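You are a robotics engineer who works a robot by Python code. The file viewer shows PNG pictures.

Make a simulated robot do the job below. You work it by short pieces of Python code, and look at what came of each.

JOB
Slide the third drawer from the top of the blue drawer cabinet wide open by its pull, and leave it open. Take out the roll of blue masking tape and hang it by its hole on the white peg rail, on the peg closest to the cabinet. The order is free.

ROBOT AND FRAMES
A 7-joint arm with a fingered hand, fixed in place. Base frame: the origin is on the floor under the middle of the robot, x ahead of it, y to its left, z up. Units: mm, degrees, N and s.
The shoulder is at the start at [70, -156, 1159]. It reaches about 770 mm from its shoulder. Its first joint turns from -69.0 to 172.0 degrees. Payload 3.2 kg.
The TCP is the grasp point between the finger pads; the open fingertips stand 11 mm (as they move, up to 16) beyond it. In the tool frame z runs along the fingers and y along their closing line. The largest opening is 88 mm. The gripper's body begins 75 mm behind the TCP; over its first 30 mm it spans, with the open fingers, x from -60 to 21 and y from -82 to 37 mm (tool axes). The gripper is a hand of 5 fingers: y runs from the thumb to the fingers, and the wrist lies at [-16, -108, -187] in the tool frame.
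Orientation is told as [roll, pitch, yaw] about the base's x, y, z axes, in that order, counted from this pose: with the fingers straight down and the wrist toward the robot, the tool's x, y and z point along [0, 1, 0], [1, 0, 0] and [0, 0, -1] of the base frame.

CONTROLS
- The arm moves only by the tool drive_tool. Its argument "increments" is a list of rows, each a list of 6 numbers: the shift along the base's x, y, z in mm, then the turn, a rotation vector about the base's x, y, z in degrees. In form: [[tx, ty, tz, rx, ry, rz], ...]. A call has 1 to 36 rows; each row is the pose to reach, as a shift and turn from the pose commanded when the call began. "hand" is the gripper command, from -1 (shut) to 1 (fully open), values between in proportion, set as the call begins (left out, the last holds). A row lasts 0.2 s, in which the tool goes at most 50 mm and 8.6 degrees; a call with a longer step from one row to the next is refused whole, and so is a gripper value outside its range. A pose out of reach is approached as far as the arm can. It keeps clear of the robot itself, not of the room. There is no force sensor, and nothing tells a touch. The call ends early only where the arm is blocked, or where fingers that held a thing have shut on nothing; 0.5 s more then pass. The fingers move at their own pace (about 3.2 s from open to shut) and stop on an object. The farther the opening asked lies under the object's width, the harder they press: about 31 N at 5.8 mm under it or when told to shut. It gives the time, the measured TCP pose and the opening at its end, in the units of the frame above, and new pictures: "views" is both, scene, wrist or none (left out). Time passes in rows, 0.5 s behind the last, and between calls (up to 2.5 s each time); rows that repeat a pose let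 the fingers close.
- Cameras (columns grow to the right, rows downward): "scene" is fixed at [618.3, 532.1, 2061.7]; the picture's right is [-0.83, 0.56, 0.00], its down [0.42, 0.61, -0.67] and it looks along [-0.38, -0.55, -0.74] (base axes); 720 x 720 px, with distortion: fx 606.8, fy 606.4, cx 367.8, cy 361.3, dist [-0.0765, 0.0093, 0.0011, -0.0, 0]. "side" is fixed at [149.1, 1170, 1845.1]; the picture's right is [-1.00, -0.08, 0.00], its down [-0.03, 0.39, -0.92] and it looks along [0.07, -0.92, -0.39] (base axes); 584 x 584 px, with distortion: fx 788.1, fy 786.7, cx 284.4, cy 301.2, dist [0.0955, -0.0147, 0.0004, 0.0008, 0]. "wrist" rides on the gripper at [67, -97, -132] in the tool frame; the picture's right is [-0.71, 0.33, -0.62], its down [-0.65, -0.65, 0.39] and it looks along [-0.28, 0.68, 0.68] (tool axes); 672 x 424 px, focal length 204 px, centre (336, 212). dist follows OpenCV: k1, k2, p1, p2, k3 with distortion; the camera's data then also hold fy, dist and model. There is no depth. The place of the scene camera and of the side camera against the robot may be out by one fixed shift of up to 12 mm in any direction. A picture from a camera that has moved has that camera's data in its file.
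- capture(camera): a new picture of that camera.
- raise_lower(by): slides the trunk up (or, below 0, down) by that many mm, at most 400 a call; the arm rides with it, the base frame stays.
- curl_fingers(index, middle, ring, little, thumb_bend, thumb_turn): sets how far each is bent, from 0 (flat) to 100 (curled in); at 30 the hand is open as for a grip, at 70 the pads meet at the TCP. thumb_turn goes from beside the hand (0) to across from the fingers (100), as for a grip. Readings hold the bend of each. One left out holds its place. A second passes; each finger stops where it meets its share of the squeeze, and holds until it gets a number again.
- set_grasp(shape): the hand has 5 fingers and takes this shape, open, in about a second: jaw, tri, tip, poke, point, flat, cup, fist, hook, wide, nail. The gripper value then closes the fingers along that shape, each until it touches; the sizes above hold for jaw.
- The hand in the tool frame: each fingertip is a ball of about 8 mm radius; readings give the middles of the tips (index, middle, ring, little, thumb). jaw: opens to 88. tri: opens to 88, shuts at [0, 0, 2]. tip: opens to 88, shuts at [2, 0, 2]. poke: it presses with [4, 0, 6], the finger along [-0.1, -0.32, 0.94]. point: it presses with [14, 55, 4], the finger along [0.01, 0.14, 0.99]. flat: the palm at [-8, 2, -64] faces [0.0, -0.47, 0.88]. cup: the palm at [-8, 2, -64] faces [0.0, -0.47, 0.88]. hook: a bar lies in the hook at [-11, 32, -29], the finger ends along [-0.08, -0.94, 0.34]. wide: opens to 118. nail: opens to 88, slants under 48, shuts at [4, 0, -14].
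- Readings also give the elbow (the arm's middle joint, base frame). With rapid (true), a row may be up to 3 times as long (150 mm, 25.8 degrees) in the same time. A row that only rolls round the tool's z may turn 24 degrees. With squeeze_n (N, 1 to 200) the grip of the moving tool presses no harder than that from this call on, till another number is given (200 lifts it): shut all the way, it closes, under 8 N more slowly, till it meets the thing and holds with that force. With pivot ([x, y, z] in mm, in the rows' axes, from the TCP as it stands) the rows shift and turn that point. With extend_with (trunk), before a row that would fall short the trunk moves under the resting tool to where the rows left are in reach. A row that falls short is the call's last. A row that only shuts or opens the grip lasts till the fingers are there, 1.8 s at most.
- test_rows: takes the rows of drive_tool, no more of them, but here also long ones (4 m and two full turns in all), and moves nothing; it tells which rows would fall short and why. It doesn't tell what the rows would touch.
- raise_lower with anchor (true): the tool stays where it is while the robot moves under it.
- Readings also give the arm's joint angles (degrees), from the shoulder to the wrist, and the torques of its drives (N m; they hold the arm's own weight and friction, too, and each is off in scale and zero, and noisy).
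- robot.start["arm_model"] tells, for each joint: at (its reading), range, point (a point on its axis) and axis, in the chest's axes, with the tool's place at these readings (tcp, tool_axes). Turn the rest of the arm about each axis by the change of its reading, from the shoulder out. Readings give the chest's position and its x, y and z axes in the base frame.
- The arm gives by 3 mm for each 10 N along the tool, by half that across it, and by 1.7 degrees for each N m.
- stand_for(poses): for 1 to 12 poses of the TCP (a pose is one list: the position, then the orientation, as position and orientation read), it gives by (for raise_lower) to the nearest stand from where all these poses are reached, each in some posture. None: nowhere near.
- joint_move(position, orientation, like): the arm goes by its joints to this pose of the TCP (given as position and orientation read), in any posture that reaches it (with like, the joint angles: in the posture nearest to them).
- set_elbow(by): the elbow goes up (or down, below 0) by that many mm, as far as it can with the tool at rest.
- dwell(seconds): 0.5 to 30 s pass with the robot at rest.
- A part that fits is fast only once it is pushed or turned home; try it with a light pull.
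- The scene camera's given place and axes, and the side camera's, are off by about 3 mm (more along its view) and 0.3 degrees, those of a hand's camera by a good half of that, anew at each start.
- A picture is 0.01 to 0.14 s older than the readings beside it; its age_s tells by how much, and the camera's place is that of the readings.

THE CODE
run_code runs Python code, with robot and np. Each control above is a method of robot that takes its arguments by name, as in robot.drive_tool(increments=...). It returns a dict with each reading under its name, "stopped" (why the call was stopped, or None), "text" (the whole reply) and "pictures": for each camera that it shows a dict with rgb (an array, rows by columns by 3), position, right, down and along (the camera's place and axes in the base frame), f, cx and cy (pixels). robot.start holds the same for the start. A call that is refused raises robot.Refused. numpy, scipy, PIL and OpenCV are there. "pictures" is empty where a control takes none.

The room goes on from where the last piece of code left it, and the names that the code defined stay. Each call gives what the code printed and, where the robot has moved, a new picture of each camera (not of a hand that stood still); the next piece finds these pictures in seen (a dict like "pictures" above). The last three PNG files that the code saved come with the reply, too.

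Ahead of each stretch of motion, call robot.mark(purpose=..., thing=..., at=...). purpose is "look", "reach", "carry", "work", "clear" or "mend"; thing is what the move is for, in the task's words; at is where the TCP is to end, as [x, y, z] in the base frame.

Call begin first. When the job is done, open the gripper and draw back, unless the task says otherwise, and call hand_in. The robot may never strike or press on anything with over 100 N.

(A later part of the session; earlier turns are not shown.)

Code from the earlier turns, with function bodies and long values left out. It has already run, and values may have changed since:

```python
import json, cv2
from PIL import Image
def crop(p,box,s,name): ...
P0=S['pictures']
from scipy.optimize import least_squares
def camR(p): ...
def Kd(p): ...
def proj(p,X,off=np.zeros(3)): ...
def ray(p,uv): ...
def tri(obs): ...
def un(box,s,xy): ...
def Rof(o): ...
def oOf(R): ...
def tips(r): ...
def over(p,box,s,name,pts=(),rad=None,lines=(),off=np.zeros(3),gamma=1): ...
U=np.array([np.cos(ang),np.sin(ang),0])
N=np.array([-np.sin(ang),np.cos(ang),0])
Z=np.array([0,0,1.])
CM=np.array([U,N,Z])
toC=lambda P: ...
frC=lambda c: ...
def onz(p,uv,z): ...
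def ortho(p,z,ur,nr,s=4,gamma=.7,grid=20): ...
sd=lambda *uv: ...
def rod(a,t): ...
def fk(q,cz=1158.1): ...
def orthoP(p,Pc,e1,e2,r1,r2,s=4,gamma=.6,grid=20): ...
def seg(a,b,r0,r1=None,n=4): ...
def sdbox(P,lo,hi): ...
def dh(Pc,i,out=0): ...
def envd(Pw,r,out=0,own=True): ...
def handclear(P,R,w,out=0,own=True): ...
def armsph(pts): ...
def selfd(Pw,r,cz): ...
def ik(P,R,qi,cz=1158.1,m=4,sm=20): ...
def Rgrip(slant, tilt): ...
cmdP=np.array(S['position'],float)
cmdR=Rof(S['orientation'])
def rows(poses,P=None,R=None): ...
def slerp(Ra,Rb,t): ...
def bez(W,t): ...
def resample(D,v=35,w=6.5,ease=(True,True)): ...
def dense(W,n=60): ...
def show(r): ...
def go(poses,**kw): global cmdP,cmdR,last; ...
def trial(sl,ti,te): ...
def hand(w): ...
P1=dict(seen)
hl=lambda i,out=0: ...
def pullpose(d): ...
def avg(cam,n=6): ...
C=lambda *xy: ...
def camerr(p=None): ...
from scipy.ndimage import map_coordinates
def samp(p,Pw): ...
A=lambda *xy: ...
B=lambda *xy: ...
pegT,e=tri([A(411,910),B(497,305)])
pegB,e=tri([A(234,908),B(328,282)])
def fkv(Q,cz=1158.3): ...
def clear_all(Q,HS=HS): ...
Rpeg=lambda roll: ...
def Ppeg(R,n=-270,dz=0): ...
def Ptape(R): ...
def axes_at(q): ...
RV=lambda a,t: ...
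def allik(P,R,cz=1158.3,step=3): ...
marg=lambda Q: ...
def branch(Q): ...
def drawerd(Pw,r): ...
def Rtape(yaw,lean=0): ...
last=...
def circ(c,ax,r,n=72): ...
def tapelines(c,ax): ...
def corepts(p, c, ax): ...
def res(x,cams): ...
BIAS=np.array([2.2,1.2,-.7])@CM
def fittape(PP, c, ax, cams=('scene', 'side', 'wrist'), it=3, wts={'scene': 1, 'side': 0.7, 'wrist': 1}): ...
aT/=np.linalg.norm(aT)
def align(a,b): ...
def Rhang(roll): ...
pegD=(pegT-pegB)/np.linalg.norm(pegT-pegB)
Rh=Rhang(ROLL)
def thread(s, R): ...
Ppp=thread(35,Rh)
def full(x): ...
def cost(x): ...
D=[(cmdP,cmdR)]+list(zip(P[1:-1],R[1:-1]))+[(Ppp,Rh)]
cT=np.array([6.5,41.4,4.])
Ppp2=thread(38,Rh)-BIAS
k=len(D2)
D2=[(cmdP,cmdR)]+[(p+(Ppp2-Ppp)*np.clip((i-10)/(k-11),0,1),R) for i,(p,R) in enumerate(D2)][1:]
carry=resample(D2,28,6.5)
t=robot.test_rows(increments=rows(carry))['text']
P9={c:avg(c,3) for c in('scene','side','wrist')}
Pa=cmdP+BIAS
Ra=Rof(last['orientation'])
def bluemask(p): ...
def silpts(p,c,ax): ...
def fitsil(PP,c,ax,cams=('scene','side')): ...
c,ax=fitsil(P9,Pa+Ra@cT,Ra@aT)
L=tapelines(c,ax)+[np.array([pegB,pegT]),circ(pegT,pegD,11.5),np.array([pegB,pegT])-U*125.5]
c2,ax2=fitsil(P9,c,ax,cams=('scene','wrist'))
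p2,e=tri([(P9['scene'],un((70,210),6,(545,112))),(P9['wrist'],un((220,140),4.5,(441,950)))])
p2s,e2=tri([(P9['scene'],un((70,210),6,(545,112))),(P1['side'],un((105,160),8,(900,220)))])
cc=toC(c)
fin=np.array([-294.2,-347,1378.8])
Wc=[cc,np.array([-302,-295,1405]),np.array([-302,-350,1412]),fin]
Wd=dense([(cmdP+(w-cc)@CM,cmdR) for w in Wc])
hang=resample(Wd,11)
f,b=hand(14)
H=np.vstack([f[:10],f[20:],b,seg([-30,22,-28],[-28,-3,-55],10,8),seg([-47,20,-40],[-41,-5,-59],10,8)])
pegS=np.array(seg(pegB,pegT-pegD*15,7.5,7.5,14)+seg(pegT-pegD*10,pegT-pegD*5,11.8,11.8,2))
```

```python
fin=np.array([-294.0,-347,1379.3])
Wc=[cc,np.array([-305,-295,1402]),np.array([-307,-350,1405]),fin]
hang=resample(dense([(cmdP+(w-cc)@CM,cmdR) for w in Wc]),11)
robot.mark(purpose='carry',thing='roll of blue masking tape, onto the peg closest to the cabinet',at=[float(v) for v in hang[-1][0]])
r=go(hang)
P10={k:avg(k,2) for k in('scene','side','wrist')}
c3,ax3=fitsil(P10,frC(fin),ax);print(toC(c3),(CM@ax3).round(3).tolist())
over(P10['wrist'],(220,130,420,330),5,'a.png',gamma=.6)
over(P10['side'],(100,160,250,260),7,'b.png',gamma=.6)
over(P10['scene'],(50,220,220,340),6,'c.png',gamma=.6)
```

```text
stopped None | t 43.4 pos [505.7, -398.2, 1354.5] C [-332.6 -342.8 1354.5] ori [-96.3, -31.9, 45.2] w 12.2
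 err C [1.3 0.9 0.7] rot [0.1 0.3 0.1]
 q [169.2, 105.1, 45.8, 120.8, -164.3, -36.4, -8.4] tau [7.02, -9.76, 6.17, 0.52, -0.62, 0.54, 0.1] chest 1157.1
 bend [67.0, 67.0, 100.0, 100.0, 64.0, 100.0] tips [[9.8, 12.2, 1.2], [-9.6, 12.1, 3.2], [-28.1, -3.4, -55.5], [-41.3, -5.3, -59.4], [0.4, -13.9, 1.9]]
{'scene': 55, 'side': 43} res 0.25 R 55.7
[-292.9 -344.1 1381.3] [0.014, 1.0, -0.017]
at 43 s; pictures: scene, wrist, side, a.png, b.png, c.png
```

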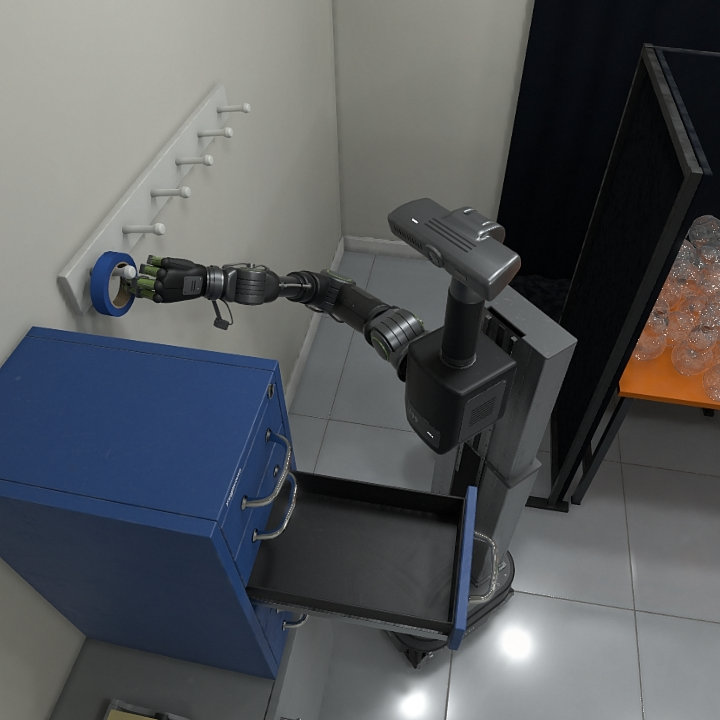

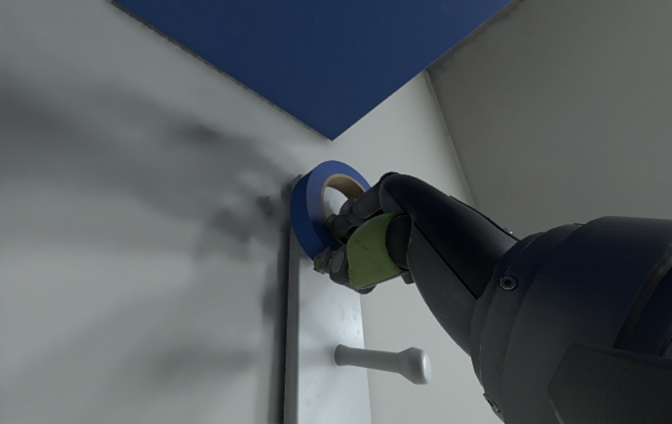

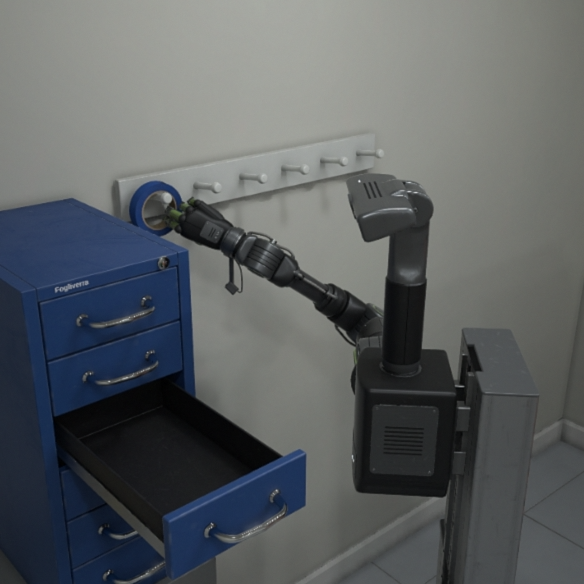

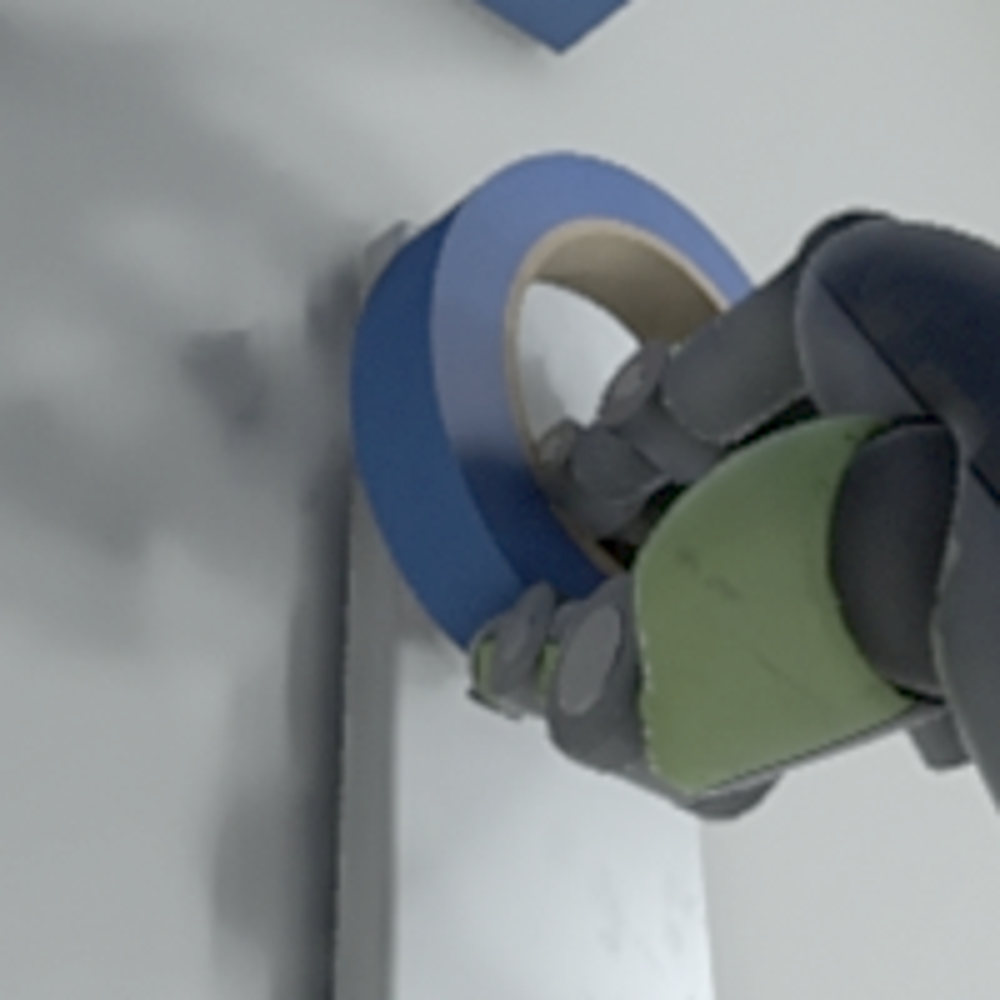

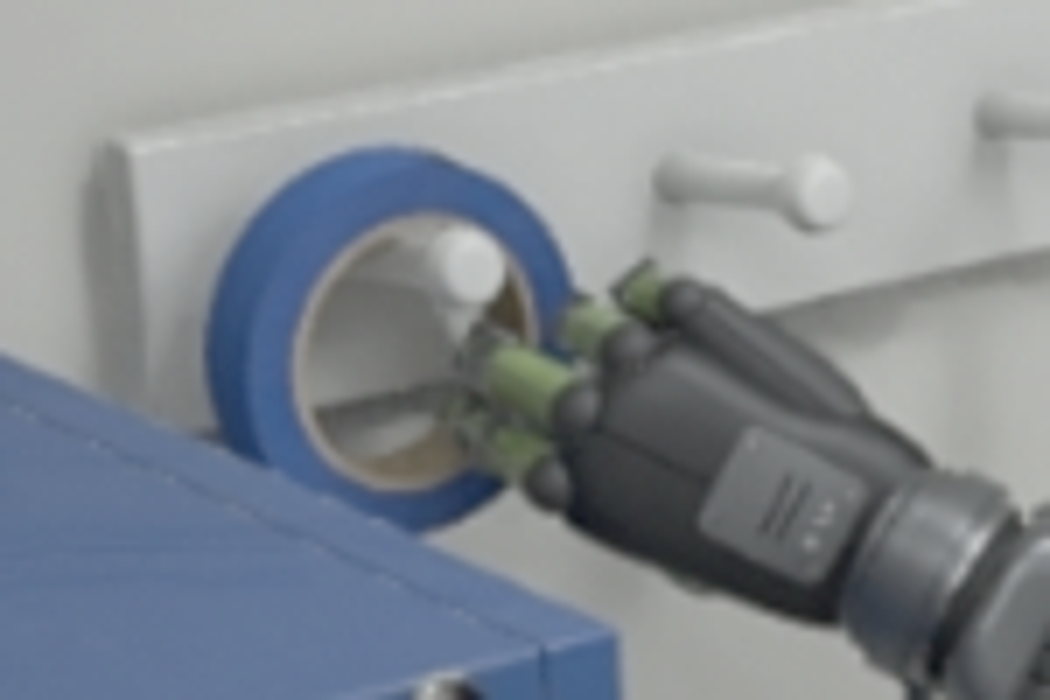

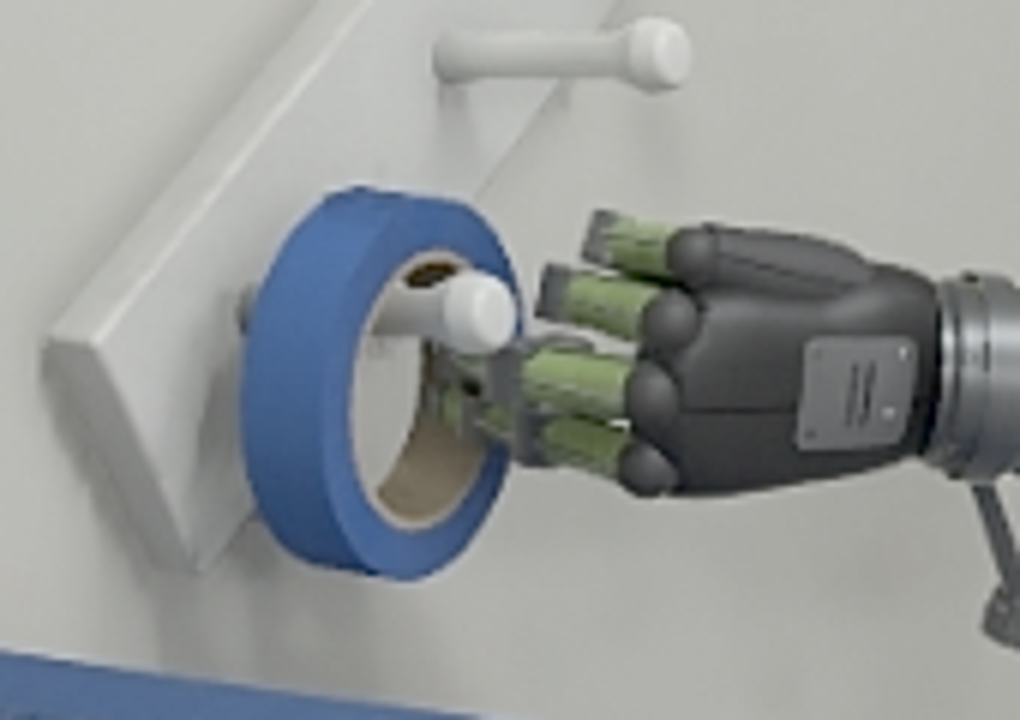

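```python
Pset=cmdP+np.array([-1.2,-2,-2.8])@CM
def retreat(P):
    Re=rod(N,np.radians(12))@cmdR
    return resample(dense([(P,cmdR),(P+N*35-cmdR[:,1]*7,cmdR),(P+N*70-cmdR[:,1]*4,slerp(cmdR,Re,.4)),(P+N*135-Z*5,Re)]),20,5)
t=robot.test_rows(increments=rows([(Pset,cmdR)]+retreat(Pset)))['text'];print(t[:300])
r=go([(Pset,cmdR)])
if not r['stopped']:
    robot.mark(purpose='clear',thing='roll of blue masking tape',at=[float(v) for v in Pset+N*135-Z*5])
    r=go([(Pset,cmdR)],hand=-1+2*36/88)
P11={k:avg(k,2) for k in('scene','side','wrist')}
c3,ax3=fitsil(P11,frC(fin),ax);print(toC(c3),(CM@ax3).round(3).tolist())
over(P11['wrist'],(220,130,420,330),5,'a.png',gamma=.6)
over(P11['side'],(100,160,250,260),7,'b.png',gamma=.6)
over(P11['scene'],(50,220,220,340),6,'c.png',gamma=.6)
```

```text
would fall short: row 9, 10 (row 9: joint 4 at its end (1 is at the shoulder); short by 12.0 mm and 1.0 degrees; the last pose is in reach with the trunk moved by -50.0 mm; with extend_with the robot looks for a place from which the rows are in reach)
fingertips at the last pose, as now bent (base f
stopped None | t 44.0 pos [506.6, -400.5, 1351.3] C [-333.6 -345.1 1351.3] ori [-96.3, -31.9, 45.2] w 12.2
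 err C [1.5 0.7 0.3] rot [0.1 0.3 0.1]
 q [169.0, 105.9, 45.9, 120.8, -164.5, -35.9, -8.8] tau [6.37, -9.51, 6.35, 0.72, -0.58, 0.66, 0.0] chest 1157.1
 bend [67.0, 67.0, 100.0, 100.0, 64.0, 100.0] tips [[9.8, 12.2, 1.2], [-9.6, 12.1, 3.2], [-28.1, -3.4, -55.5], [-41.3, -5.3, -59.4], [0.4, -13.9, 1.9]]
stopped None | t 45.5 pos [506.5, -400.5, 1351.5] C [-333.7 -345.  1351.5] ori [-96.3, -32.0, 45.1] w 38.5
 err C [1.4 0.7 0.5] rot [ 0.2  0.2 -0. ]
 q [169.0, 105.9, 45.9, 120.8, -164.6, -35.8, -8.7] tau [6.17, -9.08, 5.8, 0.72, -0.49, 0.53, 0.02] chest 1157.1
 bend [54.0, 54.0, 97.0, 97.0, 52.0, 100.0] tips [[10.1, 25.6, 2.9], [-9.7, 25.5, 2.9], [-28.3, -4.2, -49.0], [-42.2, -7.2, -54.4], [0.4, -27.9, 2.1]]
{'scene': 58, 'side': 40} res 0.36 R 55.7
[-295.1 -355.2 1373.3] [0.197, 0.976, 0.092]
at 46 s; pictures: scene, wrist, side, a.png, b.png, c.png
```

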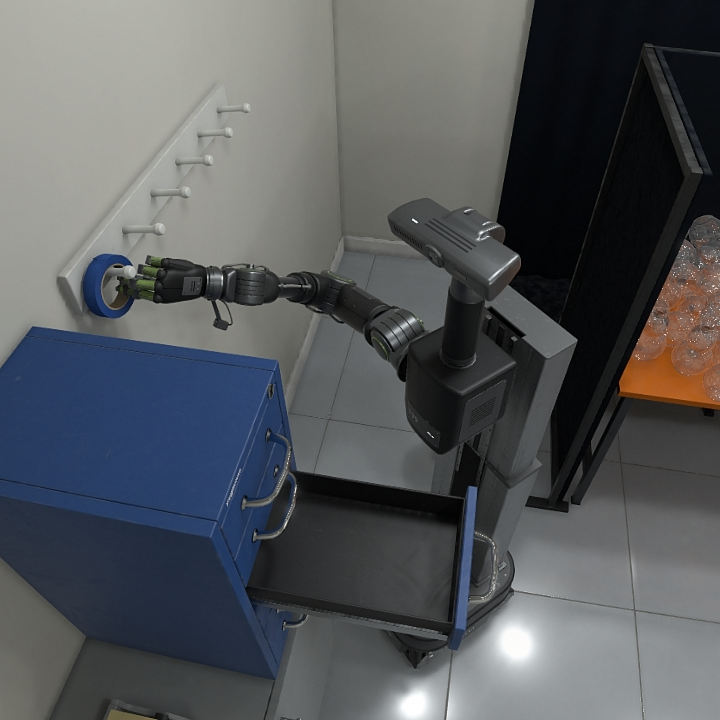

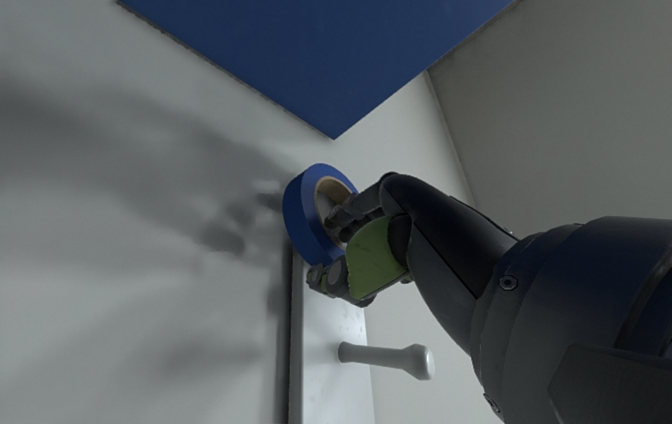

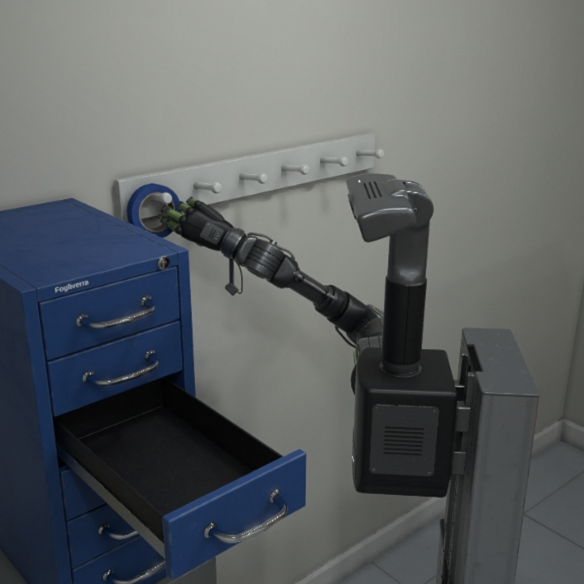

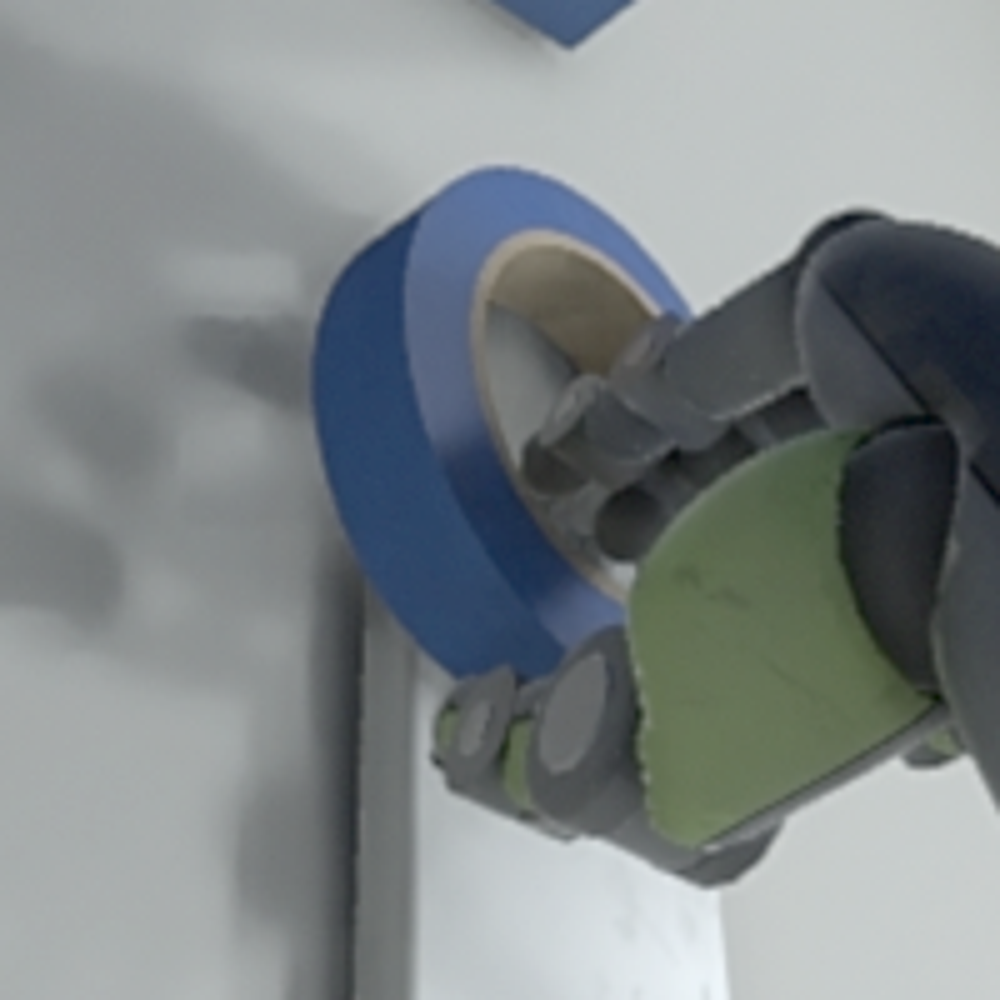

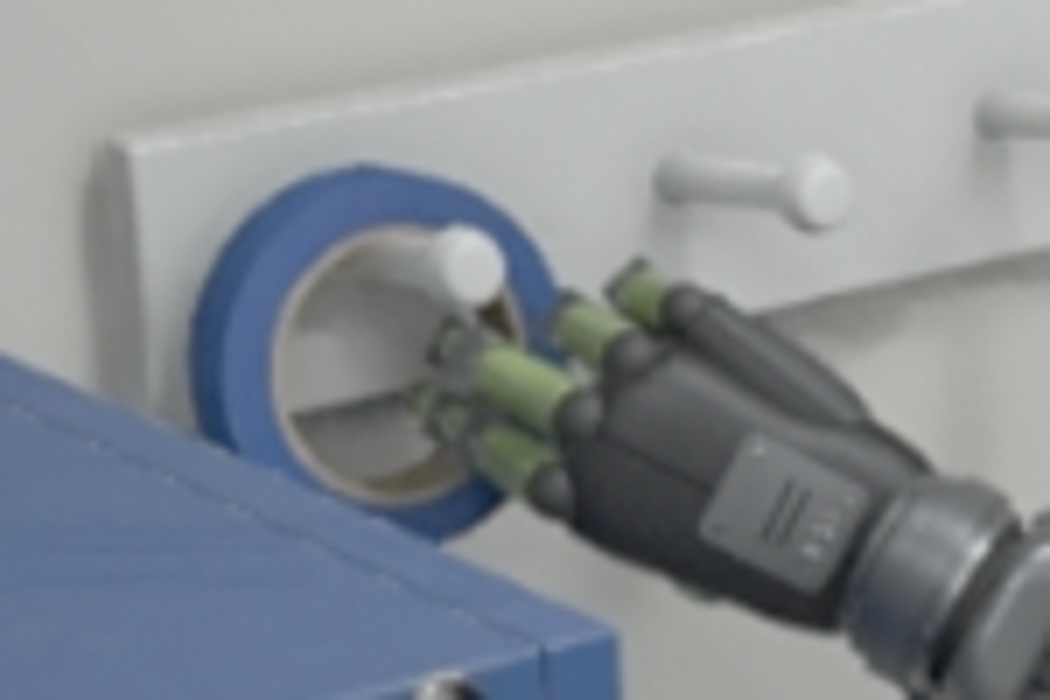

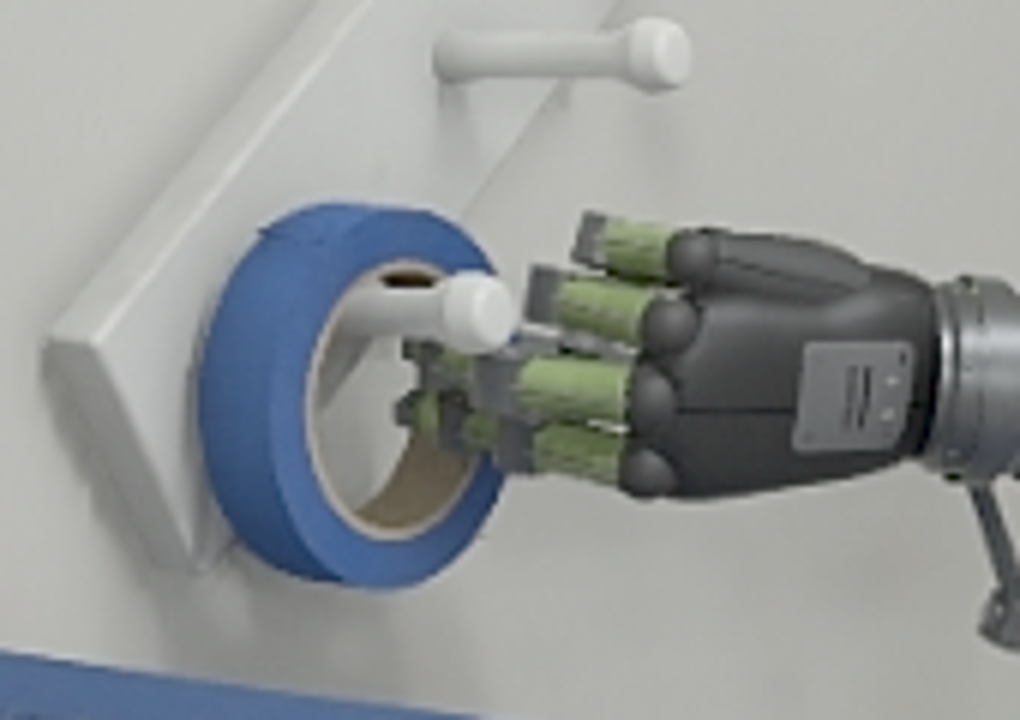

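```python
Re=rod(N,np.radians(10))@cmdR
Pe=cmdP+N*135+Z*45+U*15
back=resample(dense([(cmdP,cmdR),(cmdP+N*45-cmdR[:,1]*10-Z*2,cmdR),(cmdP+N*90-cmdR[:,1]*8,slerp(cmdR,Re,.3)),(Pe,Re)]),24,5)
for i,(P,R) in enumerate(back):
    f,b=hand(min(88,38+27*(.2*(i+1)+.3)));H=np.vstack([f[:10],f[20:],b[:24],seg([-30,22,-28],[-28,-3,-55],10,8)])
    Hw=(c-cmdR@np.array([2,43,4.])-Ppp2)+P+H[:,:3]@R.T
    print(toC(P),[round((np.linalg.norm(Hw[:,None]-(pegS[:,:3]-U*o)[None],axis=2)-H[:,3,None]-pegS[None,:,3]).min()) for o in(0,125.5)])
t=robot.test_rows(increments=rows(back))['text'];print(t[:250])
if t.startswith('every'):
    robot.mark(purpose='clear',thing='roll of blue masking tape',at=[float(v) for v in Pe])
    r=go(back,hand=1)
```

```text
[-336.4 -338.4 1349.9] [12, 68]
[-338.4 -323.6 1348.4] [14, 71]
[-339.8 -302.3 1348.4] [14, 73]
[-339.2 -281.1 1351.6] [18, 73]
[-336.6 -261.  1358.4] [29, 76]
[-332.3 -242.6 1368.4] [45, 80]
[-326.7 -226.1 1380.9] [62, 86]
[-322.4 -215.6 1390.8] [75, 92]
[-320.1 -210.7 1396. ] [81, 95]
every row is in reach
fingertips at the last pose, as now bent (base frame): [[443.0, -278.0, 1396.0], [436.0, -282.0, 1414.0], [376.0, -267.0, 1414.0], [366.0, -268.0, 1425.0], [405.0, -314.0, 1385.0]]
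stopped None | t 48.4 pos [419.7, -296.3, 1393.4] C [-320.7 -210.  1393.4] ori [-96.7, -21.9, 45.4] w 87.7
 err C [-0.6  0.7 -2.6] rot [-0.1  0.   0.1]
 q [152.7, 98.6, 79.5, 138.7, -141.4, -60.3, -19.9] tau [3.73, -6.01, 4.21, -2.2, -0.85, 0.67, -0.01] chest 1157.5
 bend [31.0, 30.0, 95.0, 96.0, 29.0, 97.0] tips [[10.0, 50.4, -1.8], [-8.6, 52.5, 4.1], [-28.2, -4.1, -48.8], [-41.7, -8.0, -52.9], [-0.1, -52.6, 2.6]]
at 48 s; pictures: scene, wrist, side
```

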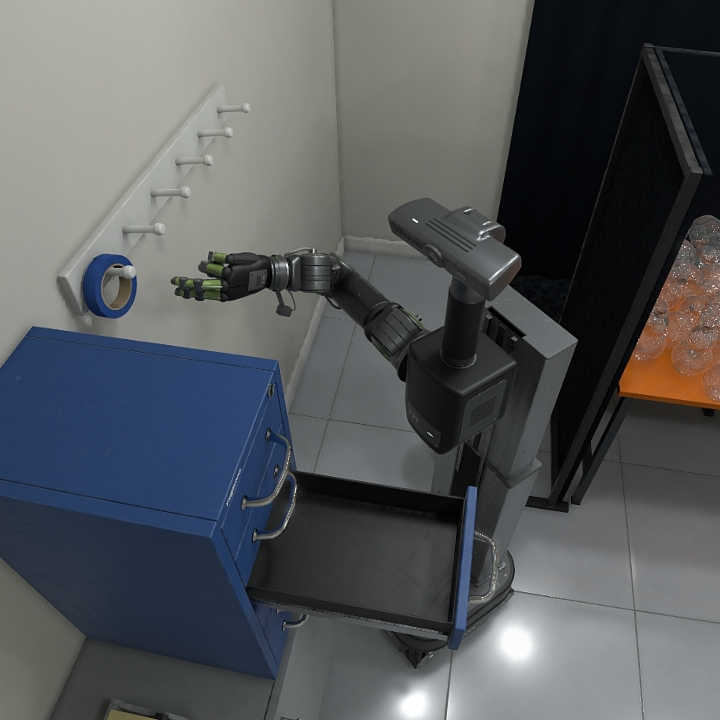

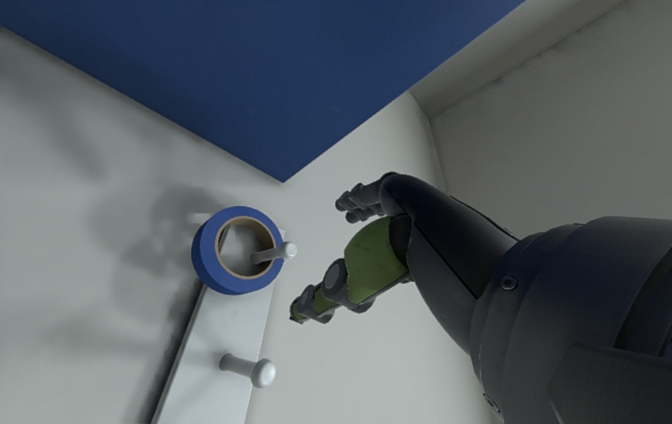

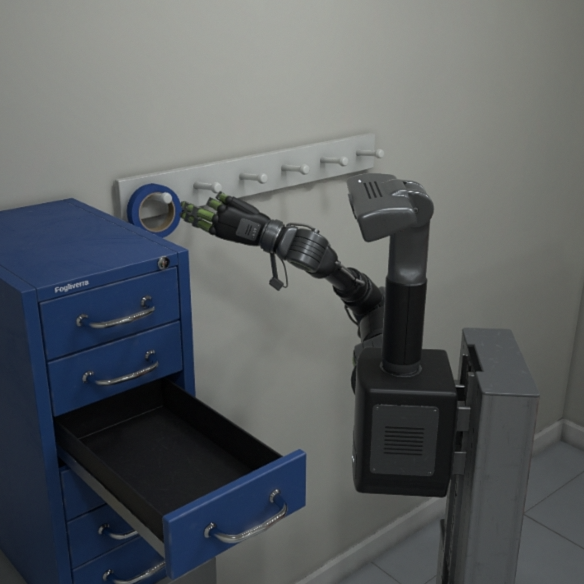

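```python
P12={k:avg(k,2) for k in('scene','side')}
c4,ax4=fitsil(P12,c3,ax3);print('tape',toC(c4),(CM@ax4).round(2).tolist())
over(P12['scene'],(200,340,540,690),3,'a.png',lines=[hl(i,313 if i==2 else 0) for i in range(6)],gamma=.6)
d=np.abs(cv2.GaussianBlur(P12['scene']['rgb'],(3,3),0).astype(int)-cv2.GaussianBlur(P0['scene']['rgb'],(3,3),0)).max(2)
Image.fromarray(np.clip(d*4,0,255).astype(np.uint8)).save('b.png')
```

```text
{'scene': 67, 'side': 47} res 0.29 R 55.7
tape [-295.2 -356.  1372.9] [0.12, 0.99, 0.11]
at 48 s; pictures: a.png, b.png
```

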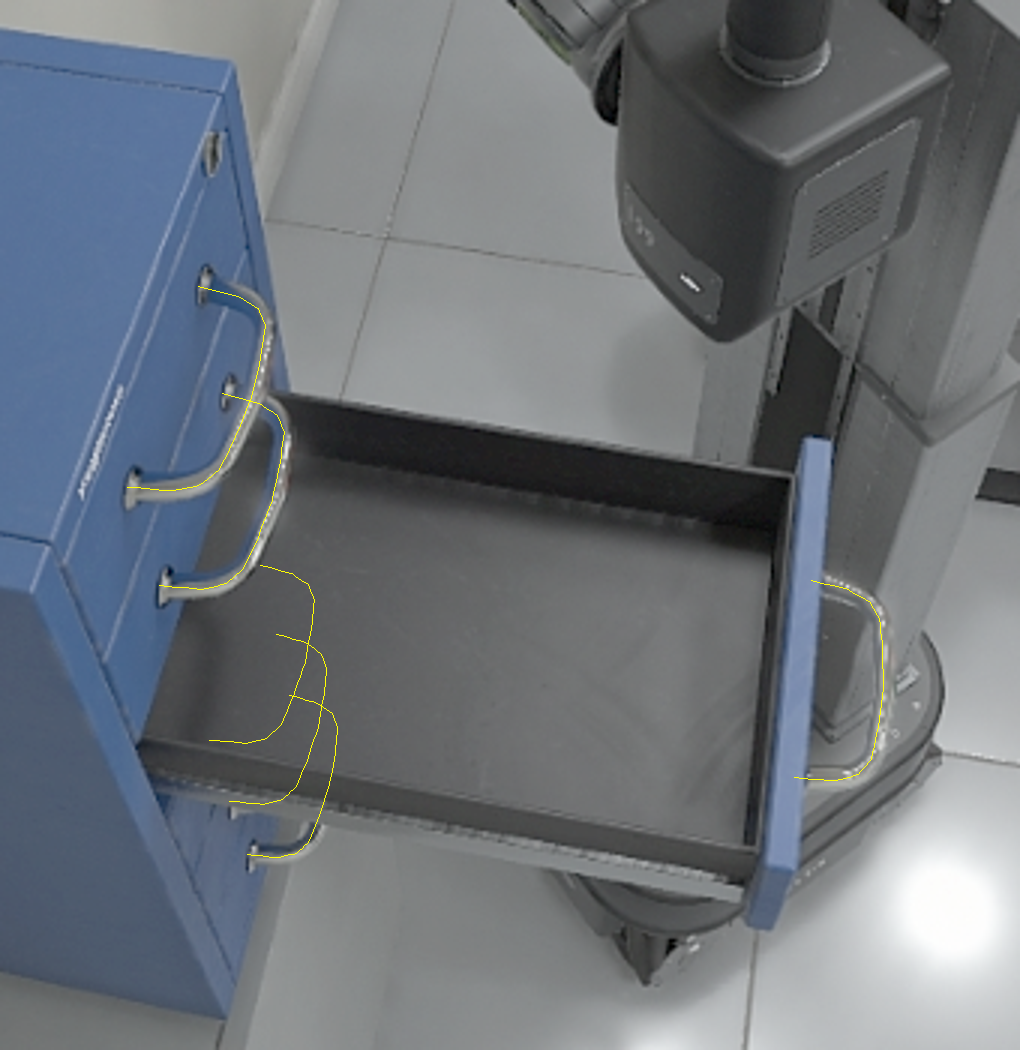

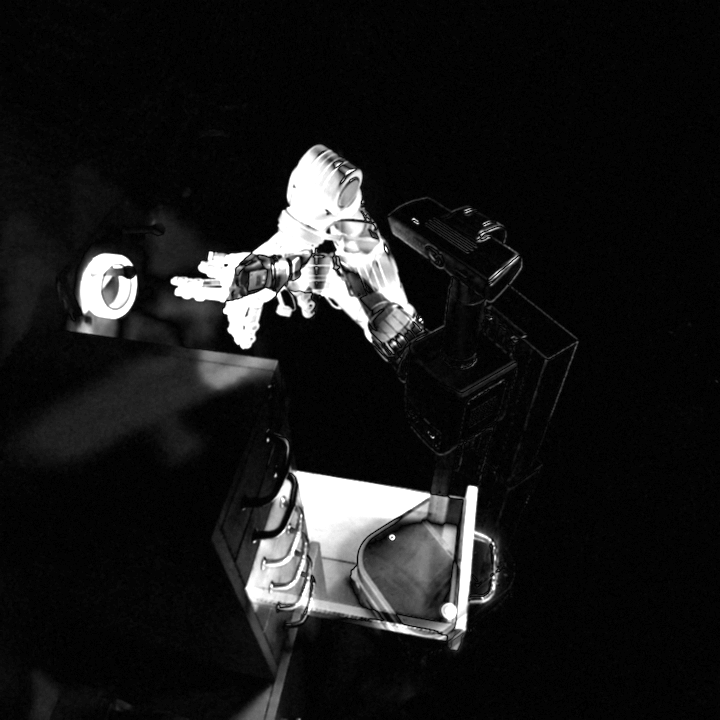

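Request:
hand_in()

```text
Handed in.
```

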